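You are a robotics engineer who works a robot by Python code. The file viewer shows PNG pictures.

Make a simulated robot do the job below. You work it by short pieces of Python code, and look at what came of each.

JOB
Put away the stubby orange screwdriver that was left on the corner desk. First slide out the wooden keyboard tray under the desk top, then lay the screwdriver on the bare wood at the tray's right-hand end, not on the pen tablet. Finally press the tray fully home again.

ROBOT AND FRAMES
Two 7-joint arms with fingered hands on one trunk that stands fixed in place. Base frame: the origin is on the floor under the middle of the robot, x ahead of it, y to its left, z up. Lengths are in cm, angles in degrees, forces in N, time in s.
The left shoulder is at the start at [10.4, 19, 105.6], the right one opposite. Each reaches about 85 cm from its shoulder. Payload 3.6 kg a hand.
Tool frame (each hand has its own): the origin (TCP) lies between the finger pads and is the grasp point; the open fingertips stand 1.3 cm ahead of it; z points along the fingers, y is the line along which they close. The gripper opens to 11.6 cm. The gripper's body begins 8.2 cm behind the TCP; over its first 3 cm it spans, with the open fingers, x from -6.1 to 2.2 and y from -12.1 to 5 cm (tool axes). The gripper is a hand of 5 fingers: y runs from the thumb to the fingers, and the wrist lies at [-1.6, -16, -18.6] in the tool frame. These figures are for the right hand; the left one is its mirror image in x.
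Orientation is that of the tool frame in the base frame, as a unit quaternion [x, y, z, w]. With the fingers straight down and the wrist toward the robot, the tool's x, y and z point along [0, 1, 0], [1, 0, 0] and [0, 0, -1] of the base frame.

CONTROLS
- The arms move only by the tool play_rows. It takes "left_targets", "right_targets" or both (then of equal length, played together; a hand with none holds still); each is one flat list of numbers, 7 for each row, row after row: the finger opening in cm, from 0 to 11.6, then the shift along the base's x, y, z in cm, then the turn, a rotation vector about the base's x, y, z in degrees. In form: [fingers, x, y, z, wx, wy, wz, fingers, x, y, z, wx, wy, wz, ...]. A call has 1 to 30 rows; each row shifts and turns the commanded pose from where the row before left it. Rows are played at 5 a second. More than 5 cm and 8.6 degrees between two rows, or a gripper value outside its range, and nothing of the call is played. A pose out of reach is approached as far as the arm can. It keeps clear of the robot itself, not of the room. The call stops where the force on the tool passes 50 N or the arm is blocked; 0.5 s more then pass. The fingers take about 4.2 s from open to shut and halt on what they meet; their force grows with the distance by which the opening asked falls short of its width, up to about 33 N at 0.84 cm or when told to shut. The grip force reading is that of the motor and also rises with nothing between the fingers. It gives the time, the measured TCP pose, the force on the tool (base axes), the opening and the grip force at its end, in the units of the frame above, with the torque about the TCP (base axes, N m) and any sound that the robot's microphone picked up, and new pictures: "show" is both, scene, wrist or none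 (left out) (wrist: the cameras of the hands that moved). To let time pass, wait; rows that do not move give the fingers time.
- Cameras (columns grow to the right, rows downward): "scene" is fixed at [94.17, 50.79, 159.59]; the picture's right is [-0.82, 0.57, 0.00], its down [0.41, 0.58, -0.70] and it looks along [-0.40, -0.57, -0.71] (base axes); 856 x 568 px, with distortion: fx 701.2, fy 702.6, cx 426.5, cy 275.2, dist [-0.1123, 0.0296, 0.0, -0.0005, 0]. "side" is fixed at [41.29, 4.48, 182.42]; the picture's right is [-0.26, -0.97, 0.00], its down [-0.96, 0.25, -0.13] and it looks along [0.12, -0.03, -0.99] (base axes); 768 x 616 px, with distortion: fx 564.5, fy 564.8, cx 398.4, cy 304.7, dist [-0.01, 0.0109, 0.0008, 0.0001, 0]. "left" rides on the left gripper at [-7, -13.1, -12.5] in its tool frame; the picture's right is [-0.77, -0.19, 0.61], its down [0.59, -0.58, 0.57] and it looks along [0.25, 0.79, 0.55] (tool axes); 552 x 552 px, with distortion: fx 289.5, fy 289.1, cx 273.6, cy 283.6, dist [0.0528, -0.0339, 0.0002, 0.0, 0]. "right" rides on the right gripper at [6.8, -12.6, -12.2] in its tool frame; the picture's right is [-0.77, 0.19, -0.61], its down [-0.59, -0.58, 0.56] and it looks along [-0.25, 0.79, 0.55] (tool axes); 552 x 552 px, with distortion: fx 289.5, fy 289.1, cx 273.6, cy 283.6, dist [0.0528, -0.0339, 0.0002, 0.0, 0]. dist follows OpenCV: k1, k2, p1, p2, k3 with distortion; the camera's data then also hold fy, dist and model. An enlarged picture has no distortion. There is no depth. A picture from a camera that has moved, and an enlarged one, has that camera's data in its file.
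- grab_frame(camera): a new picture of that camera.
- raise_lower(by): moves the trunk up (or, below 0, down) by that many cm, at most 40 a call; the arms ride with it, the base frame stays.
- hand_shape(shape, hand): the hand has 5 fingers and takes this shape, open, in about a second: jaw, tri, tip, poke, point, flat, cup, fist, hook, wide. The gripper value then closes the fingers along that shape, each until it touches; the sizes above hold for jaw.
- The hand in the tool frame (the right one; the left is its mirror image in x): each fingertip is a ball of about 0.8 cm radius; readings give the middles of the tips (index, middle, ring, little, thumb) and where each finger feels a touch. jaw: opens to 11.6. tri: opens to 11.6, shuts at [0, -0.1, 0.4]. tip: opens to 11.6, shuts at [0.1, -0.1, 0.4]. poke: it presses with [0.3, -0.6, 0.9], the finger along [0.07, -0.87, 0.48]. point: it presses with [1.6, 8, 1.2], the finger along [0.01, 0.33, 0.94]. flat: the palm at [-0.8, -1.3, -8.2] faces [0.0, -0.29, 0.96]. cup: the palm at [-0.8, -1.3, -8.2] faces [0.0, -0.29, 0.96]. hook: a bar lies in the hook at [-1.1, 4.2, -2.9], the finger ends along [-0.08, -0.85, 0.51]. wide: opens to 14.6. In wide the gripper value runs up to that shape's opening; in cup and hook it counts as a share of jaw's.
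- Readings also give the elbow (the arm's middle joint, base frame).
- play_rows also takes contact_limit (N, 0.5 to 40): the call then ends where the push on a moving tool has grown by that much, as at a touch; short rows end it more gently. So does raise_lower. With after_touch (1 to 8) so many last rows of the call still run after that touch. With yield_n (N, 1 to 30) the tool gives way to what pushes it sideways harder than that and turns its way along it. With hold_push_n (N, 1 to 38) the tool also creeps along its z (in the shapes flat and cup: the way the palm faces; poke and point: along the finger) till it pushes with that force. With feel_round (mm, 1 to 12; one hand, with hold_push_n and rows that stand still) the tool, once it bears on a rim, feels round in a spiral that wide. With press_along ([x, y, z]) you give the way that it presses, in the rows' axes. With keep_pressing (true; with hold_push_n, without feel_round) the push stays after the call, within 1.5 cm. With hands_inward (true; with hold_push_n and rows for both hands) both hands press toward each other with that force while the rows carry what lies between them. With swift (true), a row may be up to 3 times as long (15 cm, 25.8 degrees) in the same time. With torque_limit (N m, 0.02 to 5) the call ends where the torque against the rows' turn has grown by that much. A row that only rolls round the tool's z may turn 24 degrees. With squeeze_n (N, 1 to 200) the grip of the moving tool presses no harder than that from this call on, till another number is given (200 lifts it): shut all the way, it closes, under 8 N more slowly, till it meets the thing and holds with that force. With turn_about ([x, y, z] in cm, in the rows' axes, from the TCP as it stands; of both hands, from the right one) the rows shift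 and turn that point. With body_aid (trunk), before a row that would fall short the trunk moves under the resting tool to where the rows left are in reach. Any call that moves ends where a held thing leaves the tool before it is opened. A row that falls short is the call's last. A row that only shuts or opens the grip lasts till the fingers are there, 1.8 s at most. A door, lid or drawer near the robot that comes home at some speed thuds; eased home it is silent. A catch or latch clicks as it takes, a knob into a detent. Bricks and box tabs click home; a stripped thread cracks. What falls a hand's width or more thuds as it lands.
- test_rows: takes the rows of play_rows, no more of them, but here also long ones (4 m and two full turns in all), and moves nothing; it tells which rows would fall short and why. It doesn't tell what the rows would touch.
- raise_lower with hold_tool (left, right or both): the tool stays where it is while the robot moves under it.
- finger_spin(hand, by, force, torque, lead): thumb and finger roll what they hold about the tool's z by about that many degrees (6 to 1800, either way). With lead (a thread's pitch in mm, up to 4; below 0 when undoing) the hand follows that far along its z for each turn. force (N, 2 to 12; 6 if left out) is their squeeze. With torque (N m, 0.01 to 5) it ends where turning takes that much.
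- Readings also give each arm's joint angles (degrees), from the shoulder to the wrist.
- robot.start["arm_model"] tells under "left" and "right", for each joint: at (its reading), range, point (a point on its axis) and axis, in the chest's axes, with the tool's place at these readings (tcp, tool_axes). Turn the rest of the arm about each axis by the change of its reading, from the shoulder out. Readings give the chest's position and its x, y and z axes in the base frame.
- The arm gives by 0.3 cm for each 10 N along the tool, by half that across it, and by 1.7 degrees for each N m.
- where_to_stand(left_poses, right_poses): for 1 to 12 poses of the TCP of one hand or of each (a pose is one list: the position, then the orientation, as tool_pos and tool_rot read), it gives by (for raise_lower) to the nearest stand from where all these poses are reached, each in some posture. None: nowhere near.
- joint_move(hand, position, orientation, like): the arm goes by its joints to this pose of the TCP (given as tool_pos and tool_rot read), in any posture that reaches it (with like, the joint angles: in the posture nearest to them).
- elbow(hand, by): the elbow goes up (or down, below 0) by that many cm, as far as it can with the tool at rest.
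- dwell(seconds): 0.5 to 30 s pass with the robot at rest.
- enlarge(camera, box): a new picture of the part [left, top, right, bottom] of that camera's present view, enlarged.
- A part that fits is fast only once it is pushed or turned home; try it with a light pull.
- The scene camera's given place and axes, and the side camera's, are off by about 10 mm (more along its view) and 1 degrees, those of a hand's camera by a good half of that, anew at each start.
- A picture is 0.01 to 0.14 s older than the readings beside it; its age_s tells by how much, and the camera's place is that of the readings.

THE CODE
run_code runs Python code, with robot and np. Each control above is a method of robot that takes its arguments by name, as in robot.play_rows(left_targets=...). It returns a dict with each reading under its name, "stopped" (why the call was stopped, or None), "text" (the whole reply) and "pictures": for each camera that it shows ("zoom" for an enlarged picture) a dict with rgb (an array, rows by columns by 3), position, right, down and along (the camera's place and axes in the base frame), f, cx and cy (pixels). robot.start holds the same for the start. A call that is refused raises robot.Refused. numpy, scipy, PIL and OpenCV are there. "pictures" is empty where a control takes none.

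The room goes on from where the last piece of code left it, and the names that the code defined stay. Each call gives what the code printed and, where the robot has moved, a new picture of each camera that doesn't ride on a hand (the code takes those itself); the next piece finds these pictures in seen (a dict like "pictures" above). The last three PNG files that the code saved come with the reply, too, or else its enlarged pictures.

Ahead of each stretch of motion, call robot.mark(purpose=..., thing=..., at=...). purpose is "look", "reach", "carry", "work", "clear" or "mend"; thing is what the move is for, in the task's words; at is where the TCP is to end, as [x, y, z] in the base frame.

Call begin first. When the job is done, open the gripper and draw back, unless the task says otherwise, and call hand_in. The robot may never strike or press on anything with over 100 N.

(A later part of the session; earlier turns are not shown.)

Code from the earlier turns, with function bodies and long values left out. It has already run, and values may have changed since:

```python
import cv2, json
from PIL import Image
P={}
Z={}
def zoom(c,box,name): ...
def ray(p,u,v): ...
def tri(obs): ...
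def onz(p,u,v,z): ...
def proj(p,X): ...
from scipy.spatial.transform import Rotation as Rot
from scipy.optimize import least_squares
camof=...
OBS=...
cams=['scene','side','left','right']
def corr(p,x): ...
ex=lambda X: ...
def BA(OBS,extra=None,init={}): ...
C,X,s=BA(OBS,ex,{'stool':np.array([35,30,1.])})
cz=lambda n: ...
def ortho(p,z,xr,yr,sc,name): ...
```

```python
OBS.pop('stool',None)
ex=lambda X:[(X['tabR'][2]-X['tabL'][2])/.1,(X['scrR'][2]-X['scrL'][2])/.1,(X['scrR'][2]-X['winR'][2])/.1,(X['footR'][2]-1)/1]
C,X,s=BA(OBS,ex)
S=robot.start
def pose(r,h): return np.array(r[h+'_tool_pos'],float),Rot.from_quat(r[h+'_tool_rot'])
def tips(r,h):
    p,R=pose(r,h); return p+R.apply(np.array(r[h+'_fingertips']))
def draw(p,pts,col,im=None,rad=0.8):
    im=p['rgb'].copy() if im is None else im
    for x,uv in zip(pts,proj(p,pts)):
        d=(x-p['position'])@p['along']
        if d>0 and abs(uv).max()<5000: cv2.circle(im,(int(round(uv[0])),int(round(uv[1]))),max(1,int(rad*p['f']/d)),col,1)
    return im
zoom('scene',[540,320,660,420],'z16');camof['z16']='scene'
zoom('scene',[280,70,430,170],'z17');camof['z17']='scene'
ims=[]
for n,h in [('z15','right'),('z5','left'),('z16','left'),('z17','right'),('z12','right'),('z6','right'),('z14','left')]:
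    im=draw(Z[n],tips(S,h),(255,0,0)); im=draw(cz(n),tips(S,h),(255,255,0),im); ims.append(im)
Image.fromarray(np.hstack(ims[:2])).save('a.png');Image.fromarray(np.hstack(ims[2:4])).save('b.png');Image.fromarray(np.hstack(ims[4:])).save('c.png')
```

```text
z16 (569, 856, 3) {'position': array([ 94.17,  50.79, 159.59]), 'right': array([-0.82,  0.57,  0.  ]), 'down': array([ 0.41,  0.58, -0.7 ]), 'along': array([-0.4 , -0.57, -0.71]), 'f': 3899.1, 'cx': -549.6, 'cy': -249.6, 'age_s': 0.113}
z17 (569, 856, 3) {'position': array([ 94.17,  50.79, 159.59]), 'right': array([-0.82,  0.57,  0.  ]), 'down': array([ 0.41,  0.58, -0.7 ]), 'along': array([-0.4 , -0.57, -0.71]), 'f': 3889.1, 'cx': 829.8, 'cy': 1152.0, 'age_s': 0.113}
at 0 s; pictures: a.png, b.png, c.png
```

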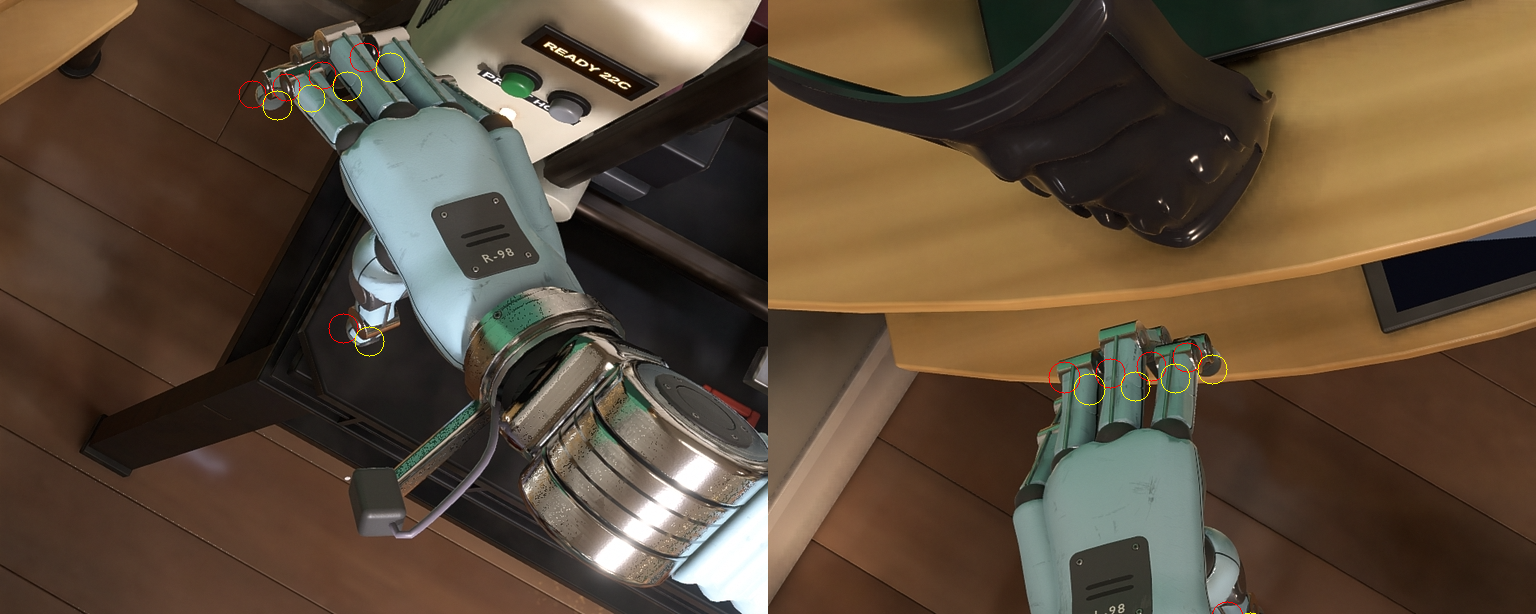

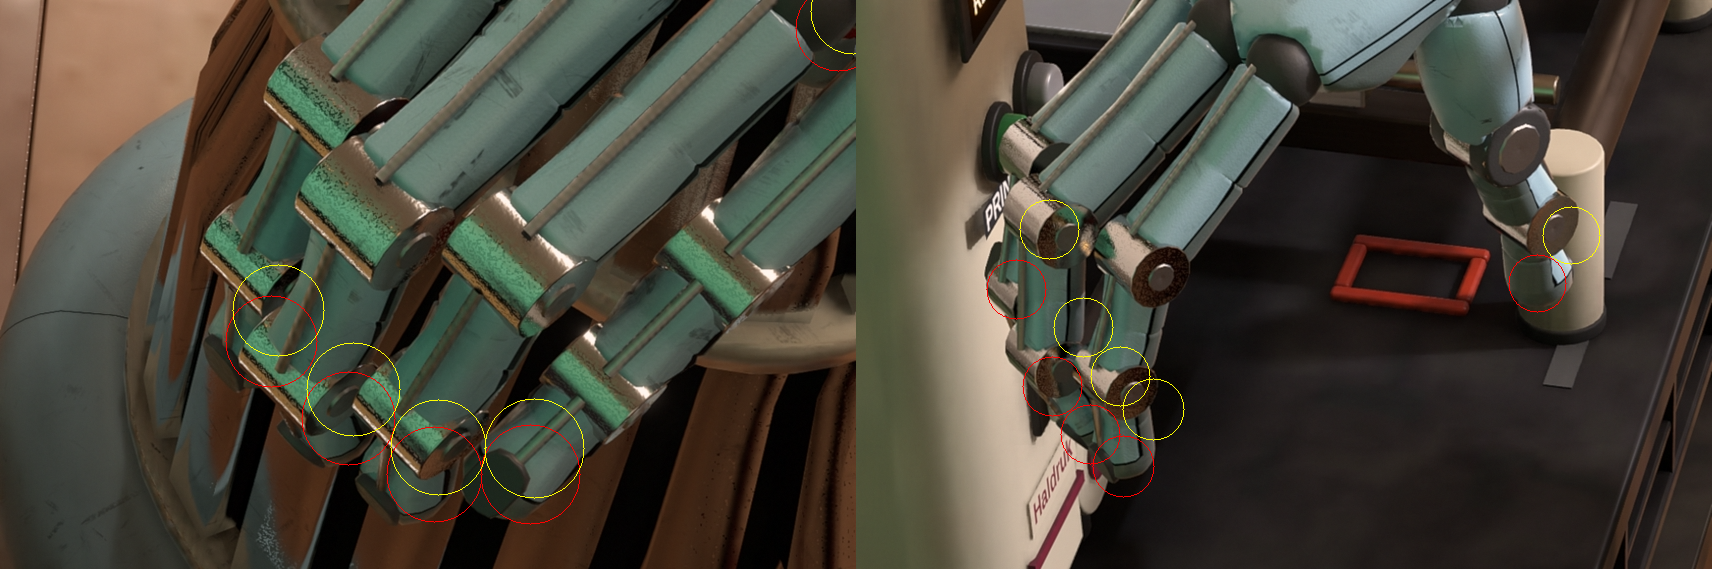

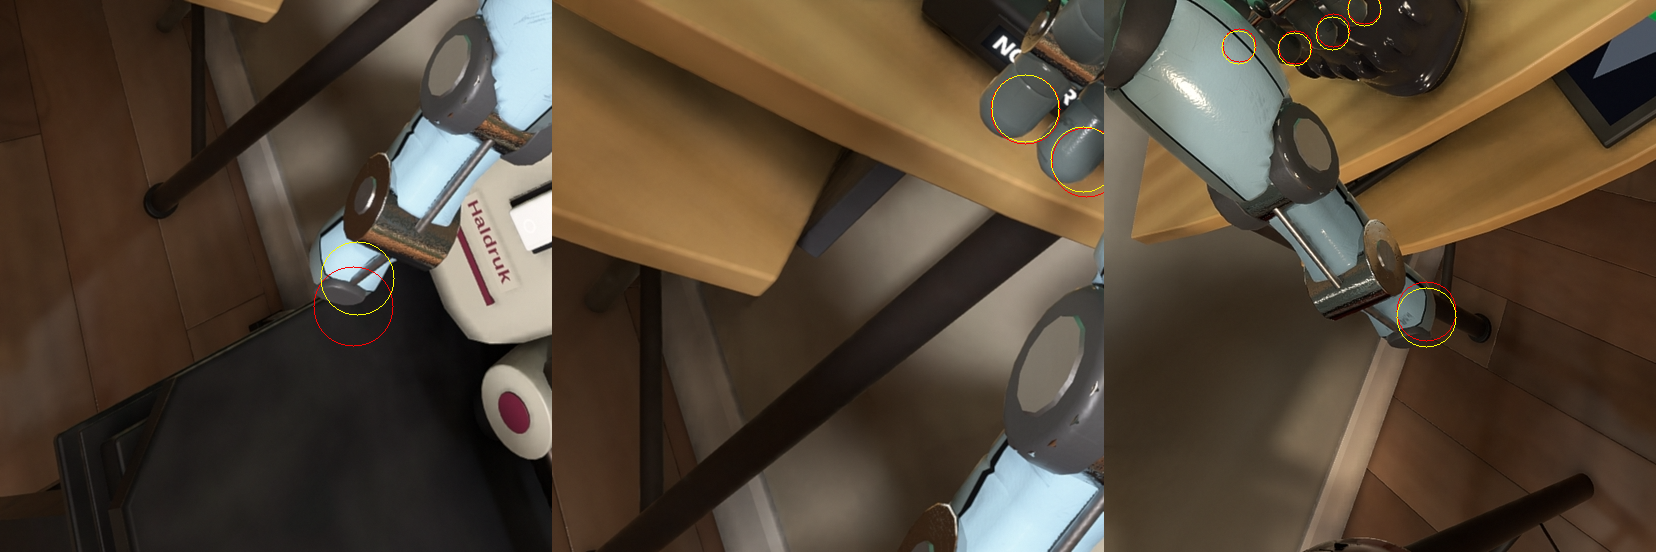

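```python
TL,TR=tips(S,'left'),tips(S,'right')
ANCH=[('z15',TR[0],271,95),('z15',TR[4],362,330),('z5',TL[0],438,360),('z16',TL[3],512,477),('z16',TL[2],408,478),('z16',TL[0],248,345),
('z17',TR[0],268,452),('z17',TR[4],681,270),('z12',TR[4],346,268),('z6',TR[0],460,105),('z6',TR[1],518,150),('z14',TL[4],300,318),('z14',TL[0],247,10),('z14',TL[1],218,33)]
def BA(OBS,extra=None,init={}):
    names=list(OBS)
    X0=np.array([init.get(k,tri([(Z[n],u,v) for n,u,v in OBS[k]])[0]) for k in names])
    def f(x):
        C={c:x[6*i:6*i+6] for i,c in enumerate(cams)};X=x[24:].reshape(-1,3);r=[]
        Q={n:corr(Z[n],C[camof[n]]) for n in camof}
        for c in cams:
            s=1 if c in('scene','side') else .55
            r+=list(C[c]/(s*np.array([.7,.7,1.2,.7,.7,.7])))
        for k,Xk in zip(names,X):
            for n,u,v in OBS[k]:
                q=Q[n]; r+=list((proj(q,Xk)[0]-[u,v])/q['f']/(0.0012 if camof[n] in('scene','side') else 0.0025))
        for n,Xk,u,v in ANCH:
            q=Q[n]; d=(Xk-q['position'])@q['along']; r+=list((proj(q,Xk)[0]-[u,v])/q['f']*d/0.2)
        if extra: r+=extra(dict(zip(names,X)))
        return np.array(r)
    s=least_squares(f,np.r_[np.zeros(24),X0.ravel()],loss='soft_l1',f_scale=2)
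    C={c:s.x[6*i:6*i+6] for i,c in enumerate(cams)};X=dict(zip(names,s.x[24:].reshape(-1,3)))
    return C,X,s
C,X,s=BA(OBS,ex)
print(s.cost,C)
for k in X: print(k,X[k])
zt=X['trayR'][2]
for u,v in [(129,362),(460,373),(560,361),(660,345),(768,321)]: print('tray',onz(cz('z5'),u,v,zt))
for u,v in [(0,587),(130,551),(270,499),(400,425),(520,349),(626,277),(610,210)]: print('tray',onz(cz('z1'),u,v,zt))
def Rp(tilt,yaw=0):  # tool z 'tilt' deg below horizontal, fingers on top/far side
    return Rot.from_euler('z',yaw,degrees=True)*Rot.from_euler('y',-(90-tilt),degrees=True)*Rot.from_quat([.70711,.70711,0,0])
for h,p in [('left',[67,26,73]),('right',[71,-15,73])]:
  for t in [0,15,30]:
    p0,R0=pose(S,h)
    rv=(Rp(t)*R0.inv()).as_rotvec(degrees=True)
    r=robot.test_rows(**{h+'_targets':[6,*(np.array(p)-p0),*rv, 2,-25,0,0,0,0,0]})
    print(h,t,r['text'])
    print(robot.where_to_stand(**{h+'_poses':[list(p)+list(Rp(t).as_quat())]})['text'])
```

```text
21.267603009479277 {'scene': array([ 0.21,  0.35,  0.42,  0.07,  0.02, -1.03]), 'side': array([-0.08,  0.11,  0.15,  0.18, -0.54,  0.08]), 'left': array([ 0.4 , -0.02, -0.23,  0.39,  0.17, -0.11]), 'right': array([ 0.23, -0.05, -1.69, -0.35,  0.03, -0.15])}
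tip [74.29 -2.8  85.27]
blk [75.52 -3.74 85.4 ]
junc [77.6  -5.36 85.73]
mat [ 83.95 -18.6   85.24]
deskR [ 81.9  -45.43  84.54]
save [ 86.28 -36.77  89.39]
dial [ 88.23 -29.11  90.96]
green [ 55.44 -37.56 102.23]
grey [ 53.43 -39.59 102.16]
led [ 54.7  -38.84  97.73]
slot [ 60.24 -44.2  113.47]
footR [ 89.33 -41.56   1.3 ]
tabR [66.73 -9.53 75.39]
scrR [67.82 -7.95 75.61]
tabL [65.56 21.81 75.39]
scrL [66.66 20.54 75.61]
winR [68.24  3.35 75.57]
trayR [ 72.98 -28.17  73.79]
tblc [ 44.7  -27.59  76.73]
tblc2 [ 46.76 -29.58  82.35]
tblc3 [ 42.71 -30.06  82.06]
tray [72.86 56.32 73.79]
tray [65.95 33.57 73.79]
tray [64.95 26.47 73.79]
tray [64.22 19.3  73.79]
tray [63.92 11.42 73.79]
tray [64.6  11.8  73.79]
tray [64.71  4.05 73.79]
tray [65.57 -4.53 73.79]
tray [ 67.86 -12.95  73.79]
tray [ 70.42 -20.92  73.79]
tray [ 73.   -28.1   73.79]
tray [ 77.17 -28.36  73.79]
left 0 left hand would fall short: row 1 (row 1: the arm is stretched; short by 1.0 cm and 2.0 degrees; another posture of the arm reaches the last pose; with body_aid the robot looks for a place from which the rows are in reach)
left fingertips at the last pose, as now bent (base frame): [[42.5, 25.2, 79.8], [42.5, 27.1, 79.8], [42.0, 28.9, 79.8], [40.0, 30.5, 79.8], [42.4, 26.1, 66.5]]
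by: -20.0
left 15 every row is in reach
left fingertips at the last pose, as now bent (base frame): [[44.2, 25.2, 79.4], [44.2, 27.1, 79.4], [43.7, 28.9, 79.5], [41.8, 30.5, 80.1], [40.7, 26.1, 66.6]]
by: -10.0
left 30 every row is in reach
left fingertips at the last pose, as now bent (base frame): [[45.7, 25.2, 78.6], [45.7, 27.1, 78.6], [45.3, 28.9, 78.9], [43.6, 30.5, 79.9], [39.0, 26.1, 67.2]]
by: -10.0
right 0 right hand would fall short: row 1, 2 (row 1: joint 7 at its end (1 is at the shoulder); short by 2.0 cm and 5.0 degrees; another posture of the arm reaches the last pose; with body_aid the robot looks for a place from which the rows are in reach)
right fingertips at the last pose, as now bent (base frame): [[46.4, -14.1, 79.7], [46.4, -16.0, 79.7], [45.9, -17.8, 79.7], [43.9, -19.4, 79.7], [46.3, -15.0, 66.4]]
by: -20.0
right 15 every row is in reach
right fingertips at the last pose, as now bent (base frame): [[48.1, -14.1, 79.3], [48.1, -16.0, 79.3], [47.6, -17.8, 79.5], [45.7, -19.4, 80.0], [44.6, -15.0, 66.5]]
by: -10.0
right 30 every row is in reach
right fingertips at the last pose, as now bent (base frame): [[49.7, -14.1, 78.6], [49.7, -16.0, 78.6], [49.2, -17.8, 78.8], [47.5, -19.4, 79.8], [42.9, -15.0, 67.1]]
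by: -10.0
at 0 s; pictures: scene, side
```

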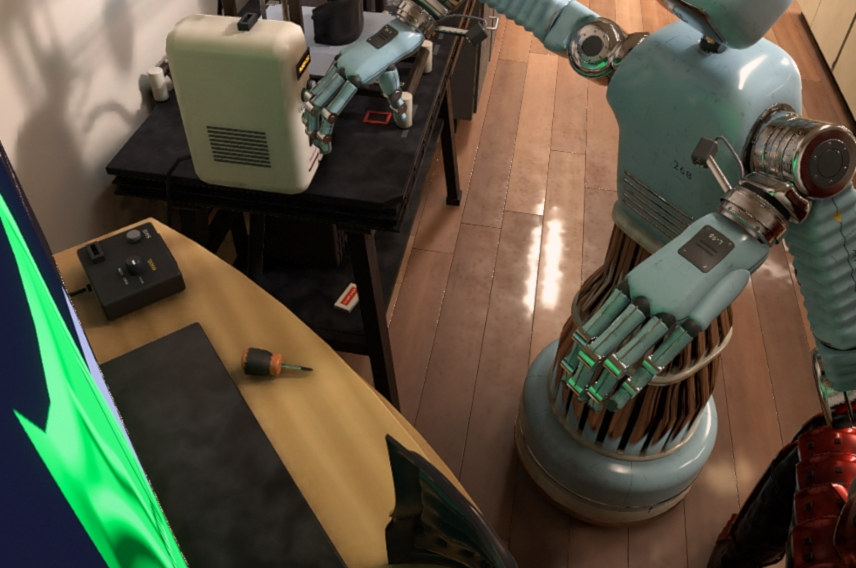

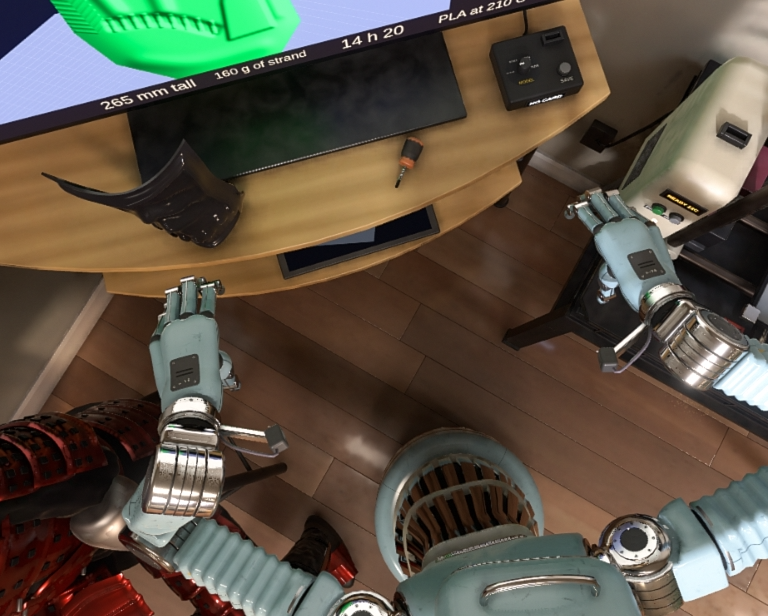

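```python
im=Z['z7']['rgb'].copy()
for (u,v),col in [((833,402),(255,255,0)),((826,451),(0,255,0)),((838,510),(0,255,255)),((769,262),(255,0,255)),((703,270),(255,255,255)),((810,350),(100,100,255))]:
    for z in range(30,111,10):
        x=onz(cz('z8'),u,v,z); uv=proj(cz('z7'),x)[0].astype(int)
        cv2.circle(im,tuple(map(int,uv)),3,col,-1); cv2.putText(im,str(z),(int(uv[0])+3,int(uv[1])),0,.4,col,1)
    print(u,v,onz(cz('z8'),u,v,60),onz(cz('z8'),u,v,80),onz(cz('z8'),u,v,100))
im=(255*(im/255.)**.7).astype(np.uint8)
Image.fromarray(im).resize((1152,921)).save('a.png')
p=zoom('scene',[740,380,856,568],'z18');camof['z18']='scene'
Image.fromarray((255*(p['rgb']/255.)**.6).astype(np.uint8)).save('z18.png')
```

```text
833 402 [ 8.37 50.06 60.  ] [25.66 50.22 80.  ] [ 42.94  50.39 100.  ]
826 451 [12.   51.73 60.  ] [28.55 51.56 80.  ] [ 45.1   51.39 100.  ]
838 510 [15.05 54.39 60.  ] [30.98 53.68 80.  ] [ 46.92  52.97 100.  ]
769 262 [ 2.11 41.38 60.  ] [20.66 43.3  80.  ] [ 39.2   45.22 100.  ]
703 270 [ 6.69 39.09 60.  ] [24.32 41.47 80.  ] [ 41.94  43.85 100.  ]
810 350 [ 6.1  47.01 60.  ] [23.84 47.79 80.  ] [ 41.58  48.57 100.  ]
z18 (569, 856, 3) {'position': array([ 94.17,  50.79, 159.59]), 'right': array([-0.82,  0.57,  0.  ]), 'down': array([ 0.41,  0.58, -0.7 ]), 'along': array([-0.4 , -0.57, -0.71]), 'f': 1962.2, 'cx': -455.9, 'cy': -300.4, 'age_s': 0.113}
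at 0 s; pictures: a.png, z18.png
```

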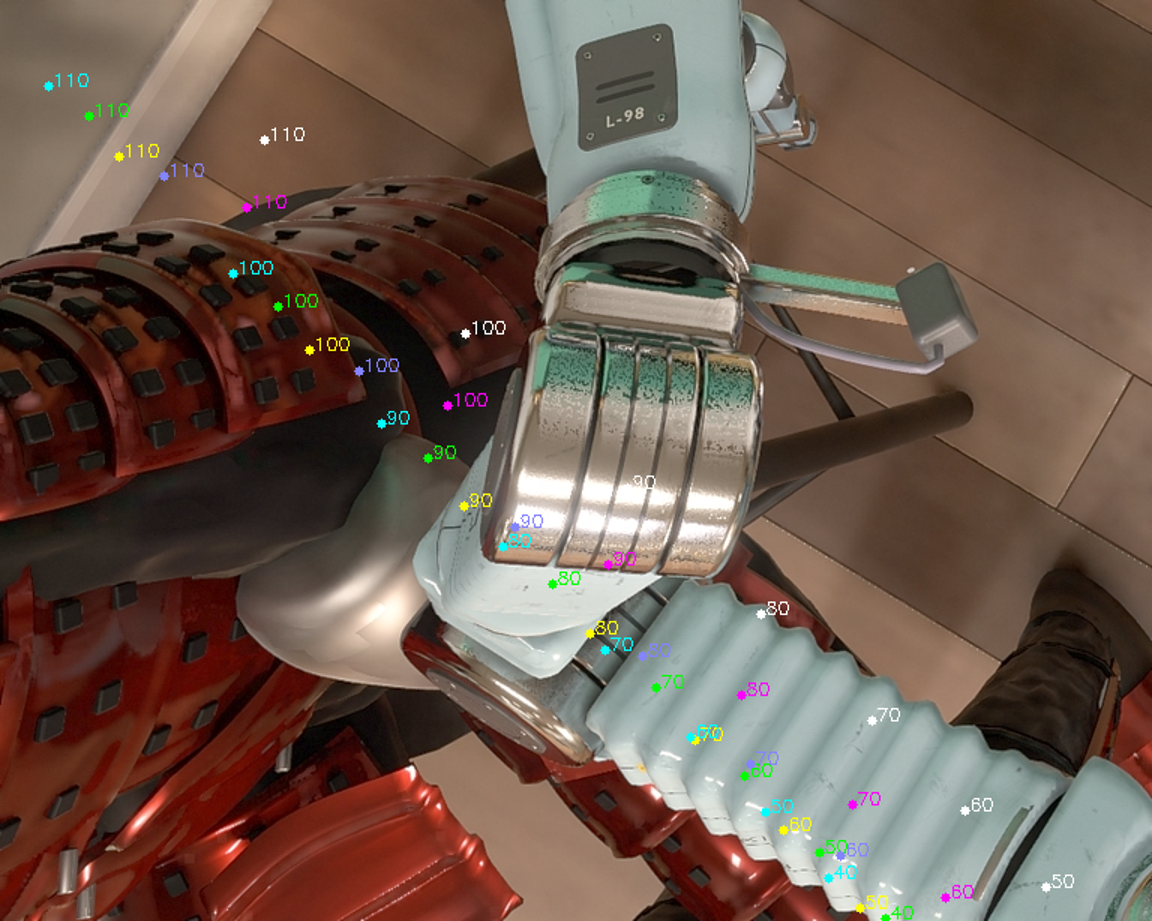

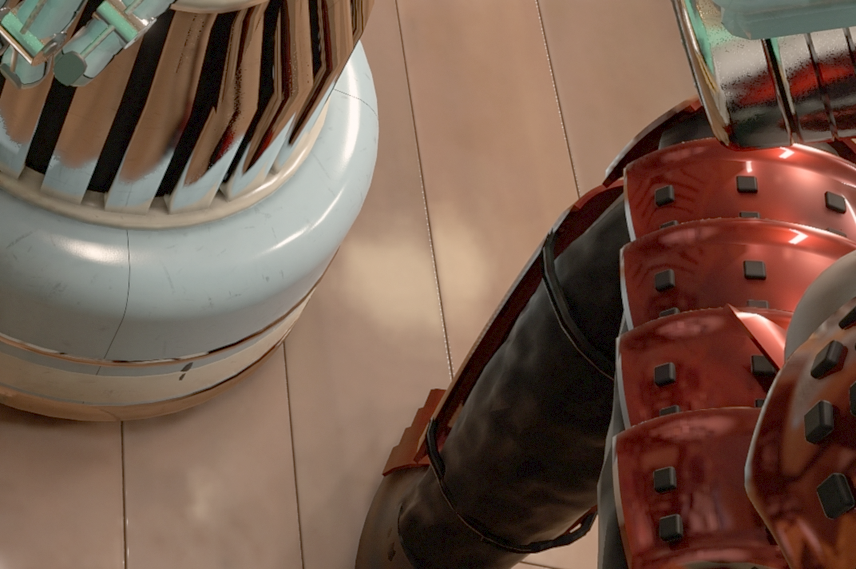

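```python
from scipy.interpolate import CubicSpline, PchipInterpolator
from scipy.spatial.transform import Slerp, RotationSpline
def path(p0,R0,way,n,g,ease=True):
    """way: list of (frac,pos,R); g: grip value or function of row fraction"""
    ts=[0]+[w[0] for w in way]; ps=[np.array(p0,float)]+[np.array(w[1],float) for w in way]
    rs=[np.zeros(3)]+[(w[2]*R0.inv()).as_rotvec() for w in way]
    fp=PchipInterpolator(ts,np.array(ps)); fr=PchipInterpolator(ts,np.array(rs))
    u=np.linspace(0,1,n+1)
    if ease:
        v=np.minimum(1,np.minimum(np.arange(n)+.7,n-np.arange(n)-.3)/min(3.5,n/2)); s=np.r_[0,np.cumsum(v)]/v.sum()
    else: s=u
    s=np.clip(s,0,1)
    pp=fp(s); RR=[Rot.from_rotvec(x)*R0 for x in fr(s)]; rows=[]
    for i in range(n):
        rows.append([g(u[i+1]) if callable(g) else g,*(pp[i+1]-pp[i]),*(RR[i+1]*RR[i].inv()).as_rotvec(degrees=True)])
    rows=np.array(rows)
    print('max step',np.linalg.norm(rows[:,1:4],axis=1).max().round(2),np.linalg.norm(rows[:,4:],axis=1).max().round(2))
    return rows,pp,RR
fl=lambda rows:[float(x) for x in np.array(rows).ravel()]
W=np.array([-1.6,-16,-18.6])
p0,R0=pose(S,'right')
rows1,pp,RR=path(p0,R0,[(.35,[54.5,-17.5,95],Rp(68)),(1,[62.5,-13.8,73.2],Rp(25))],17,lambda u:max(5.5,11.6-8*u))
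for p,R in zip(pp,RR): print(p,p+R.apply(W))
r=robot.test_rows(right_targets=fl(np.vstack([rows1,[5.5,8.3,0,0,0,0,0],[0,-22,0,0,0,0,0],[4,-6,0,0,0,0,0]])))
print(r)
def Rg(yaw,lean=0,roll=0): # fingers down; lean about tool y (index side down), roll about tool x
    return Rp(90-roll,yaw)*Rot.from_euler('y',-lean,degrees=True)
for yaw,lean,roll in [(52,0,0),(52,15,0),(52,15,10),(52,20,10),(45,10,10)]:
    R=Rg(yaw,lean,roll);p=np.array([80,-7.2,86.2]);w=p+R.apply(W)
    print(yaw,lean,roll,R.apply([0,0,1]),w,np.linalg.norm(w-[10.4,-19,105.6]),robot.where_to_stand(right_poses=[list(p)+list(R.as_quat())])['text'],robot.test_rows(right_targets=fl([6,*(p-p0),*(R*R0.inv()).as_rotvec(degrees=True)]))['text'][:150])
```

```text
max step 3.04 4.84
[ 51.77 -26.42 101.05] [ 35.77 -28.02 119.65]
[ 51.86 -25.95 100.88] [ 35.57 -27.55 119.23]
[ 52.09 -24.82 100.43] [ 35.12 -26.42 118.16]
[ 52.47 -23.05  99.64] [ 34.47 -24.65 116.31]
[ 53.01 -20.93  98.46] [ 33.76 -22.53 113.67]
[ 53.6  -19.15  97.12] [ 33.2  -20.75 110.76]
[ 54.23 -17.85  95.65] [ 32.81 -19.45 107.62]
[ 54.9  -17.09  94.03] [ 32.59 -18.69 104.24]
[ 55.63 -16.43  92.24] [ 32.56 -18.03 100.6 ]
[ 56.4  -15.82  90.25] [ 32.73 -17.42  96.7 ]
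[ 57.21 -15.28  88.08] [ 33.09 -16.88  92.57]
[ 58.08 -14.81  85.73] [ 33.67 -16.41  88.21]
[ 58.99 -14.43  83.21] [ 34.46 -16.03  83.65]
[ 59.95 -14.12  80.51] [ 35.47 -15.72  78.9 ]
[ 60.95 -13.92  77.65] [ 36.69 -15.52  73.99]
[ 61.76 -13.83  75.34] [ 37.79 -15.43  70.09]
[ 62.28 -13.8   73.83] [ 38.55 -15.4   67.6 ]
[ 62.5 -13.8  73.2] [ 38.88 -15.4   66.56]
{'stopped': None, 'text': 'right hand would fall short: row 5, 6, 7, 8, 9, 10, 11, 12, 13, 14, 15 (row 5: joint 4 at its end (1 is at the shoulder); short by 0.7 cm and 1.0 degrees; another posture of the arm reaches the last pose; with body_aid the robot looks for a place from which the rows are in reach)\nright fingertips at the last pose, as now bent (base frame): [[46.0, -12.9, 79.0], [46.0, -14.8, 79.0], [45.5, -16.6, 79.3], [43.7, -18.2, 80.1], [40.3, -13.8, 67.0]]', 'right hand would fall short': 'row 5, 6, 7, 8, 9, 10, 11, 12, 13, 14, 15 (row 5: joint 4 at its end (1 is at the shoulder); short by 0.7 cm and 1.0 degrees; another posture of the arm reaches the last pose; with body_aid the robot looks for a place from which the rows are in reach)', 'right fingertips at the last pose, as now bent (base frame)': [[46.0, -12.9, 79.0], [46.0, -14.8, 79.0], [45.5, -16.6, 79.3], [43.7, -18.2, 80.1], [40.3, -13.8, 67.0]], 'pictures': {}}
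52 0 0 [ 0.  0. -1.] [ 71.41 -20.79 104.8 ] 61.04182401704414 by: None every row is in reach
right fingertips at the last pose, as now bent (base frame): [[83.3, -1.4, 85.8], [84.8, -2.6, 85.8], [86.2, -3.7, 86.3], [87.5,
52 15 0 [ 0.2  -0.16 -0.97] [ 67.57 -17.8  104.58] 57.19553052507007 by: -20.0 every row is in reach
right fingertips at the last pose, as now bent (base frame): [[83.4, -1.5, 85.6], [84.9, -2.7, 86.1], [86.1, -3.6, 87.0], [86.9,
52 15 10 [ 0.31 -0.03 -0.95] [ 65.76 -20.12 101.52] 55.51963421934618 by: -20.0 every row is in reach
right fingertips at the last pose, as now bent (base frame): [[83.4, -1.5, 86.7], [84.8, -2.7, 87.2], [86.0, -3.8, 88.2], [86.5,
52 20 10 [ 0.37 -0.08 -0.93] [ 64.54 -19.09 101.17] 54.32451647613707 by: -20.0 every row is in reach
right fingertips at the last pose, as now bent (base frame): [[83.5, -1.5, 86.7], [84.8, -2.7, 87.3], [85.9, -3.8, 88.4], [86.3,
45 10 10 [ 0.24 -0.   -0.97] [ 65.41 -19.46 101.73] 55.142776162971685 by: -20.0 every row is in reach
right fingertips at the last pose, as now bent (base frame): [[84.0, -1.9, 86.8], [85.3, -3.3, 87.1], [86.4, -4.6, 87.9], [87.0,
at 0 s; pictures: scene, side
```

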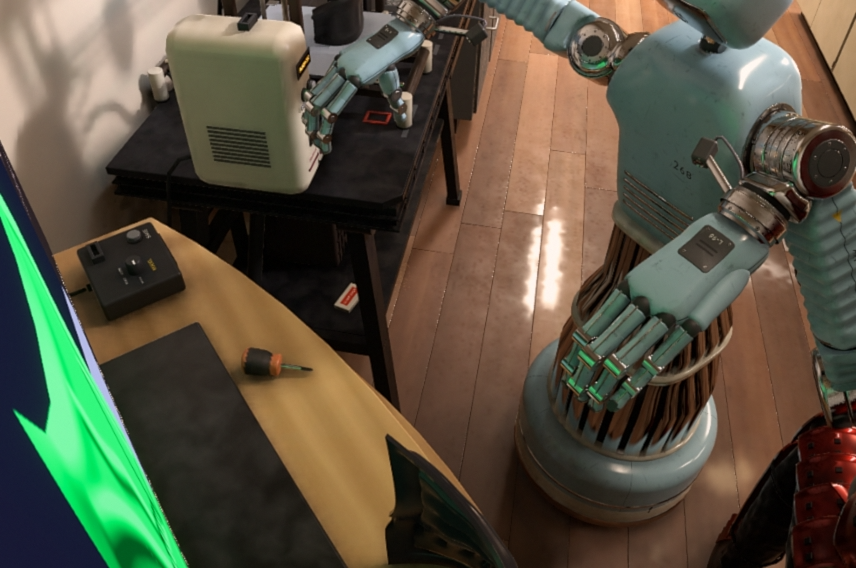

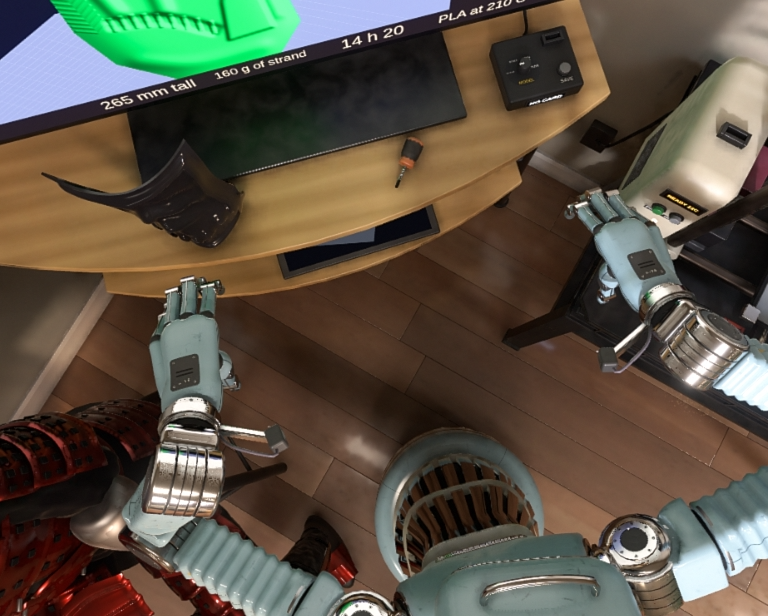

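```python
AM=S['arm_model']
def fk(h,q,st):
    m=AM[h];R=np.eye(3);t=np.zeros(3);pts=[];ax=[]
    for i in range(7):
        a=np.array(m['axis'][i]);a=a/np.linalg.norm(a);p=np.array(m['point'][i])
        pts.append(R@p+t);ax.append(R@a)
        Ri=Rot.from_rotvec(a*np.radians(q[i]-m['at'][i])).as_matrix()
        t=R@(p-Ri@p)+t;R=R@Ri
    Cx=np.array(st['chest axes']).T;cp=np.array(st['chest position'])
    return Cx@(R@np.array(m['tcp'])+t)+cp,Rot.from_matrix(Cx@R@np.array(m['tool_axes']).T),np.array(pts)@Cx.T+cp,np.array(ax)@Cx.T
def sim(h,st,pp,RR,verbose=True):
    q=np.array(st[h+'_joint angles'],float);rg=np.array(AM[h]['range'])
    for p,R in zip(pp,RR):
        for it in range(60):
            t,Rt,pts,ax=fk(h,q,st)
            e=np.r_[p-t,20*(R*Rt.inv()).as_rotvec()]
            J=np.vstack([np.cross(ax,t-pts).T,20*ax.T])
            dq=np.degrees(J.T@np.linalg.solve(J@J.T+1*np.eye(6),e));dq*=min(1,2/abs(dq).max())
            q=np.clip(q+dq,rg[:,0],rg[:,1])
        if verbose: print(p,'err',np.linalg.norm(e).round(1),'q',q.round(0),'elb',pts[3].round(0),'wr',pts[5].round(0))
    return q
print(fk('right',S['right_joint angles'],S))
rows1,pp,RR=path(p0,R0,[(.4,[60.5,-17.5,94],Rp(70)),(.7,[63,-14.3,83],Rp(47)),(1,[63.3,-13.8,73.2],Rp(25))],17,lambda u:max(5.5,11.6-9*u))
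r=robot.test_rows(right_targets=fl(np.vstack([rows1,[5.5,7.5,0,0,0,0,0],[0,-22,0,0,0,0,0],[4,-6,0,0,0,0,0]])))
print(r['text'])
sim('right',S,list(pp)+[np.array([x,-13.8,73.2]) for x in (67,71,60,50,43)],RR+[Rp(25)]*5)
```

```text
(array([ 51.67, -26.38, 101.23]), Rotation.from_matrix(array([[ 0.,  1., -0.],
                            [ 1., -0., -0.],
                            [-0., -0., -1.]])), array([[  8.41, -12.43, 105.09],
       [  9.99, -19.04, 105.38],
       [ 11.42, -28.16, 106.9 ],
       [ 17.29, -48.83, 111.77],
       [ 24.51, -43.38, 115.17],
       [ 35.66, -27.98, 119.87],
       [ 39.74, -27.98, 116.19]]), array([[ 0.06, -0.96,  0.29],
       [-0.81, -0.22, -0.54],
       [ 0.15, -0.97,  0.16],
       [-0.47,  0.07,  0.88],
       [ 0.57,  0.79,  0.24],
       [ 0.55, -0.58,  0.61],
       [ 0.74, -0.  , -0.67]]))
max step 3.08 5.85
every row is in reach
right fingertips at the last pose, as now bent (base frame): [[46.0, -12.9, 79.1], [46.0, -14.8, 79.1], [45.5, -16.6, 79.3], [43.7, -18.2, 80.1], [40.3, -13.8, 67.1]]
[ 51.77 -26.42 101.05] err 0.0 q [ 47.  98.  -6. 130.  76. -75.  55.] elb [ 17. -49. 112.] wr [ 36. -28. 120.]
[ 52.19 -26.01 100.95] err 0.0 q [ 50.  96.  -8. 130.  74. -76.  55.] elb [ 18. -49. 111.] wr [ 36. -28. 119.]
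[ 53.19 -25.03 100.63] err 0.0 q [ 54.  92. -12. 130.  70. -78.  57.] elb [ 20. -48. 110.] wr [ 37. -27. 119.]
[ 54.7  -23.54  99.96] err 0.0 q [ 57.  87. -17. 131.  64. -80.  59.] elb [ 22. -48. 108.] wr [ 37. -25. 117.]
[ 56.48 -21.76  98.82] err 0.0 q [ 59.  82. -21. 132.  55. -81.  62.] elb [ 24. -47. 106.] wr [ 38. -23. 115.]
[ 58.05 -20.17  97.44] err 0.0 q [ 58.  78. -25. 133.  45. -80.  64.] elb [ 26. -46. 104.] wr [ 39. -22. 113.]
[ 59.37 -18.78  95.88] err 0.0 q [ 57.  74. -29. 134.  35. -80.  67.] elb [ 27. -45. 102.] wr [ 39. -20. 110.]
[ 60.41 -17.61  94.19] err 0.0 q [ 54.  70. -32. 134.  24. -78.  69.] elb [ 27. -45. 100.] wr [ 39. -19. 106.]
[ 61.24 -16.59  92.12] err 0.0 q [ 51.  66. -36. 134.  11. -76.  72.] elb [ 27. -44.  97.] wr [ 39. -18. 103.]
[ 61.99 -15.64  89.45] err 0.0 q [ 46.  62. -40. 132.  -4. -73.  75.] elb [ 26. -43.  93.] wr [ 39. -17.  98.]
[ 62.59 -14.87  86.53] err 0.0 q [ 41.  57. -43. 128. -20. -68.  79.] elb [ 25. -42.  90.] wr [ 39. -16.  92.]
[ 62.95 -14.37  83.72] err 0.0 q [ 36.  52. -46. 122. -36. -63.  86.] elb [ 23. -41.  87.] wr [ 39. -16.  87.]
[ 63.09 -14.16  81.24] err 0.0 q [ 33.  48. -48. 115. -50. -59.  94.] elb [ 22. -39.  85.] wr [ 39. -16.  82.]
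[ 63.19 -13.99  78.83] err 0.0 q [ 30.  45. -50. 107. -65. -58. 104.] elb [ 21. -38.  83.] wr [ 39. -16.  78.]
[ 63.26 -13.87  76.49] err 0.0 q [ 30.  41. -52.  98. -78. -60. 115.] elb [ 21. -36.  82.] wr [ 39. -15.  73.]
[ 63.29 -13.82  74.73] err 0.0 q [ 31.  38. -55.  90. -86. -63. 124.] elb [ 21. -35.  81.] wr [ 39. -15.  70.]
[ 63.3  -13.8   73.64] err 0.0 q [ 31.  36. -56.  85. -91. -66. 129.] elb [ 22. -34.  80.] wr [ 40. -15.  67.]
[ 63.3 -13.8  73.2] err 0.0 q [ 32.  35. -57.  82. -93. -67. 131.] elb [ 22. -34.  80.] wr [ 40. -15.  67.]
[ 67.  -13.8  73.2] err 0.0 q [ 36.  33. -56.  74. -92. -65. 135.] elb [ 24. -32.  81.] wr [ 43. -15.  67.]
[ 71.  -13.8  73.2] err 0.0 q [ 42.  30. -56.  64. -92. -63. 140.] elb [ 27. -30.  81.] wr [ 47. -15.  67.]
[ 60.  -13.8  73.2] err 0.0 q [ 28.  37. -57.  88. -94. -69. 128.] elb [ 20. -35.  80.] wr [ 36. -15.  67.]
[ 50.  -13.8  73.2] err 0.0 q [ 16.  42. -61. 102. -99. -76. 122.] elb [ 13. -38.  80.] wr [ 26. -15.  67.]
[ 43.  -13.8  73.2] err 0.0 q [   9.   44.  -64.  108. -106.  -81.  120.] elb [  9. -39.  80.] wr [ 19. -15.  67.]
at 0 s; pictures: scene, side
```

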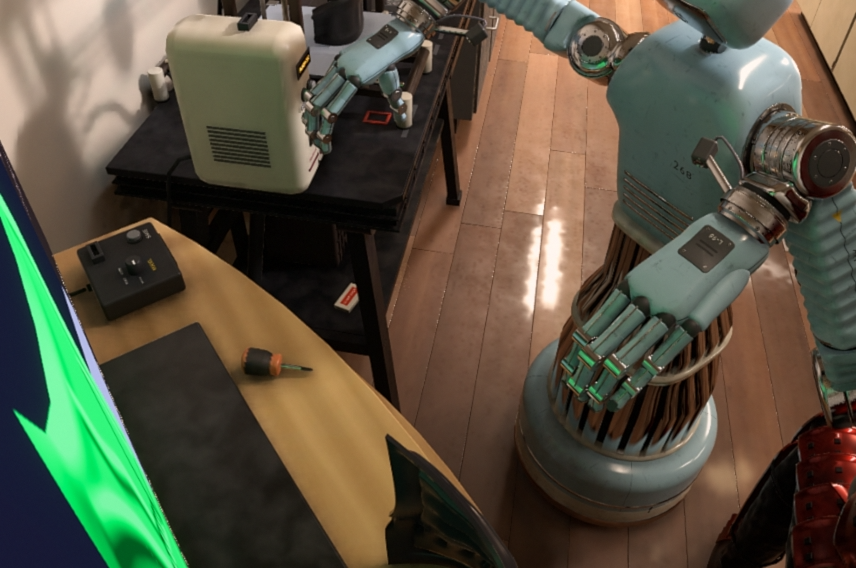

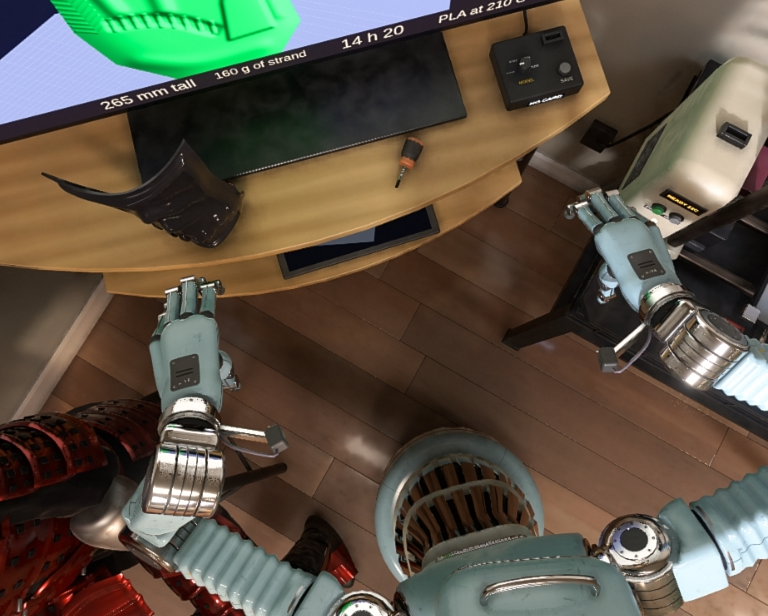

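```python
for nm,u,v in [('post1 base',693,272),('post2 base',735,160),('edge',690,417),('edge2',770,200),('edge3',815,50),('red',637,258),('box',480,410),('box2',520,370),('box3',280,385),('post3',190,213)]:
    print(nm,onz(cz('z11'),u,v,82.2))
print('post1 top',[onz(cz('z11'),692,213,z) for z in (88,90,92)])
p=zoom('side',[560,250,768,520],'z19');camof['z19']='side'
Image.fromarray((255*(p['rgb']/255.)**.6).astype(np.uint8)).save('z19.png')
p=zoom('scene',[330,0,660,220],'z20');camof['z20']='scene'
Image.fromarray((255*(p['rgb']/255.)**.7).astype(np.uint8)).save('z20.png')
q=cz('side');q['rgb']=(255*(q['rgb']/255.)**.6).astype(np.uint8)
ortho(q,82,(-5,90),(-70,10),9,'o1.png')
```

```text
post1 base [ 30.37 -48.25  82.2 ]
post2 base [ 14.83 -63.86  82.2 ]
edge [ 42.73 -29.72  82.2 ]
edge2 [ 16.42 -55.08  82.2 ]
edge3 [ -8.16 -80.45  82.2 ]
red [ 33.63 -53.32  82.2 ]
box [ 57.3  -40.47  82.2 ]
box2 [ 51.75 -43.6   82.2 ]
box3 [ 70.28 -53.2   82.2 ]
post3 [ 67.21 -85.13  82.2 ]
post1 top [array([ 29.81, -49.19,  88.  ]), array([ 31.62, -46.37,  90.  ]), array([ 33.42, -43.55,  92.  ])]
z19 (614, 768, 3) {'position': array([ 41.29,   4.48, 182.42]), 'right': array([-0.26, -0.97,  0.  ]), 'down': array([-0.96,  0.25, -0.13]), 'along': array([ 0.12, -0.03, -0.99]), 'f': 1282.8, 'cx': -141.5, 'cy': 124.9, 'age_s': 0.066}
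z20 (569, 856, 3) {'position': array([ 94.17,  50.79, 159.59]), 'right': array([-0.82,  0.57,  0.  ]), 'down': array([ 0.41,  0.58, -0.7 ]), 'along': array([-0.4 , -0.57, -0.71]), 'f': 1749.8, 'cx': 250.2, 'cy': 706.2, 'age_s': 0.113}
at 0 s; pictures: z19.png, z20.png, o1.png
```

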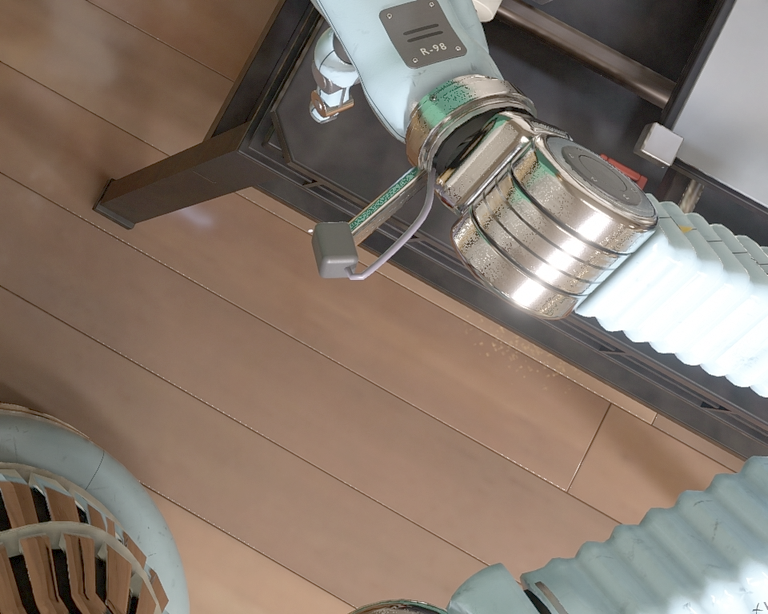

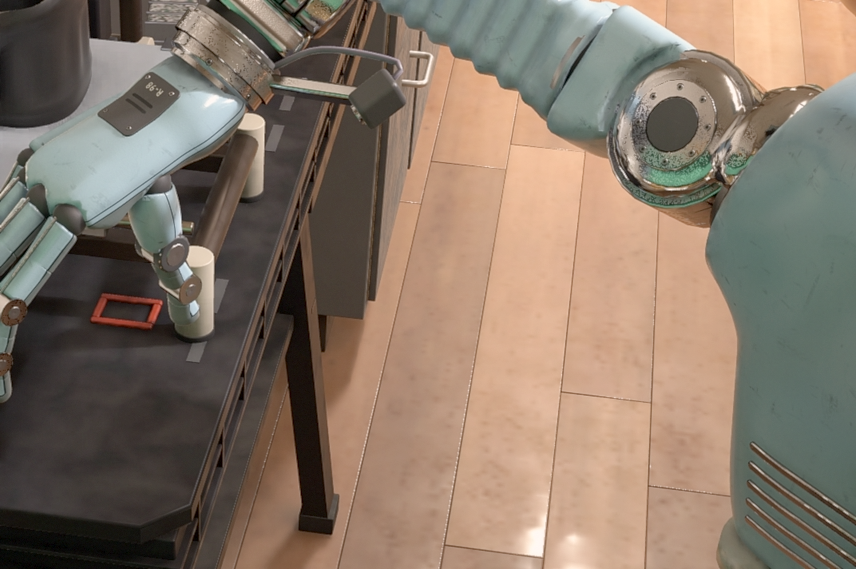

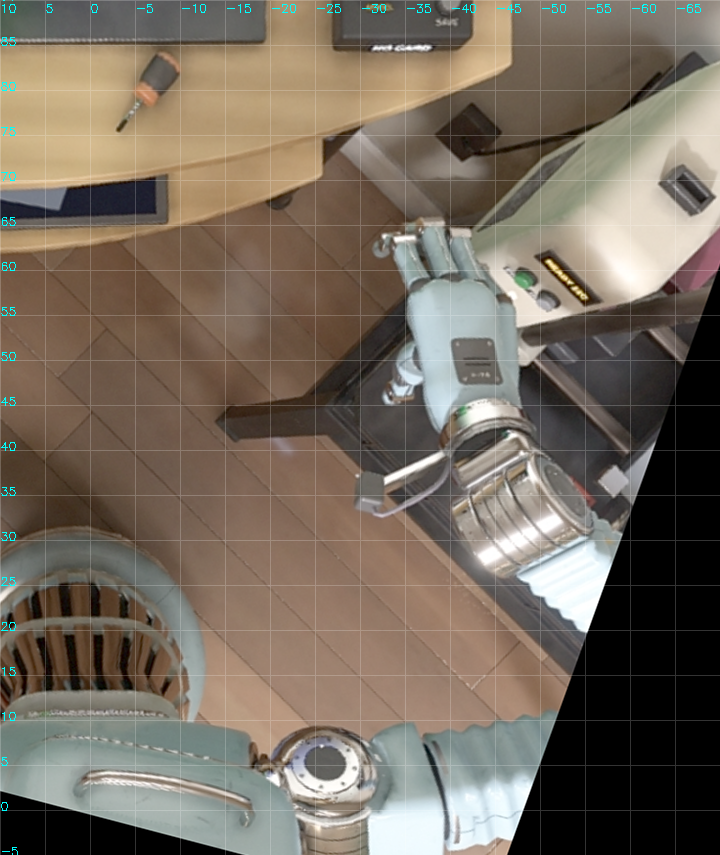

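```python
def rep(r):
    for k in ['stopped','t','right_tool_pos','right_tool_rot','right_force','right_wrist_torque','right_grip_width','right_gripper_force','right_joint angles','right_elbow','left_elbow','left_tool_pos','chest position']:
        print(k,r.get(k))
    print({k:v for k,v in r.items() if k not in S and k!='pictures'})
rows,pp,RR=path(p0,R0,[(1,[60,-17.8,95.3],Rp(72))],8,8.0)
print(robot.test_rows(right_targets=fl(rows))['text'])
sim('right',S,pp,RR)
robot.mark(purpose='reach',thing='wooden keyboard tray',at=[70.8,-13.8,73.2])
r1=robot.play_rows(right_targets=fl(rows),show='wrist');rep(r1)
Image.fromarray(r1['pictures']['right']['rgb']).save('r.png')
```

```text
max step 2.69 3.66
every row is in reach
right fingertips at the last pose, as now bent (base frame): [[66.3, -16.9, 97.0], [66.3, -18.8, 97.0], [66.2, -20.6, 97.4], [65.6, -22.2, 99.3], [53.7, -17.8, 93.0]]
[ 51.77 -26.42 101.05] err 0.0 q [ 47.  98.  -6. 130.  76. -75.  55.] elb [ 17. -49. 112.] wr [ 36. -28. 120.]
[ 52.1  -26.07 100.82] err 0.0 q [ 48.  97.  -8. 130.  74. -75.  55.] elb [ 18. -49. 111.] wr [ 36. -28. 119.]
[ 52.92 -25.22 100.25] err 0.0 q [ 50.  94. -10. 132.  70. -76.  58.] elb [ 19. -49. 110.] wr [ 36. -27. 118.]
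[ 54.21 -23.86  99.35] err 0.0 q [ 53.  90. -14. 133.  62. -77.  60.] elb [ 21. -48. 108.] wr [ 37. -25. 116.]
[ 55.89 -22.11  98.17] err 0.0 q [ 55.  84. -19. 134.  53. -78.  63.] elb [ 23. -48. 106.] wr [ 37. -24. 114.]
[ 57.56 -20.36  97.  ] err 0.0 q [ 56.  78. -24. 135.  43. -79.  66.] elb [ 25. -47. 104.] wr [ 38. -22. 112.]
[ 58.85 -19.    96.1 ] err 0.0 q [ 56.  74. -27. 135.  35. -80.  67.] elb [ 26. -46. 102.] wr [ 38. -21. 110.]
[ 59.67 -18.15  95.53] err 0.0 q [ 56.  72. -29. 134.  31. -80.  68.] elb [ 27. -45. 101.] wr [ 39. -20. 109.]
[ 60.  -17.8  95.3] err 0.0 q [ 56.  71. -30. 134.  29. -80.  68.] elb [ 27. -45. 100.] wr [ 39. -19. 108.]
stopped None
t 2.1
right_tool_pos [59.98, -17.67, 95.35]
right_tool_rot [0.699, 0.698, 0.111, 0.11]
right_force [-0.2, 0.8, 0.5]
right_wrist_torque [-0.01, 0.03, 0.02]
right_grip_width 7.95
right_gripper_force 0.1
right_joint angles [56.3, 70.6, -30.0, 134.1, 29.1, -80.2, 67.7]
right_elbow [27.35, -44.83, 100.2]
left_elbow [29.87, 43.0, 99.93]
left_tool_pos [53.26, 27.25, 105.34]
chest position [6.5, 0.04, 105.51]
{"right joints allow a turn about the tool's z of": [30.0, -40.0]}
at 2 s; pictures: scene, side, r.png
```

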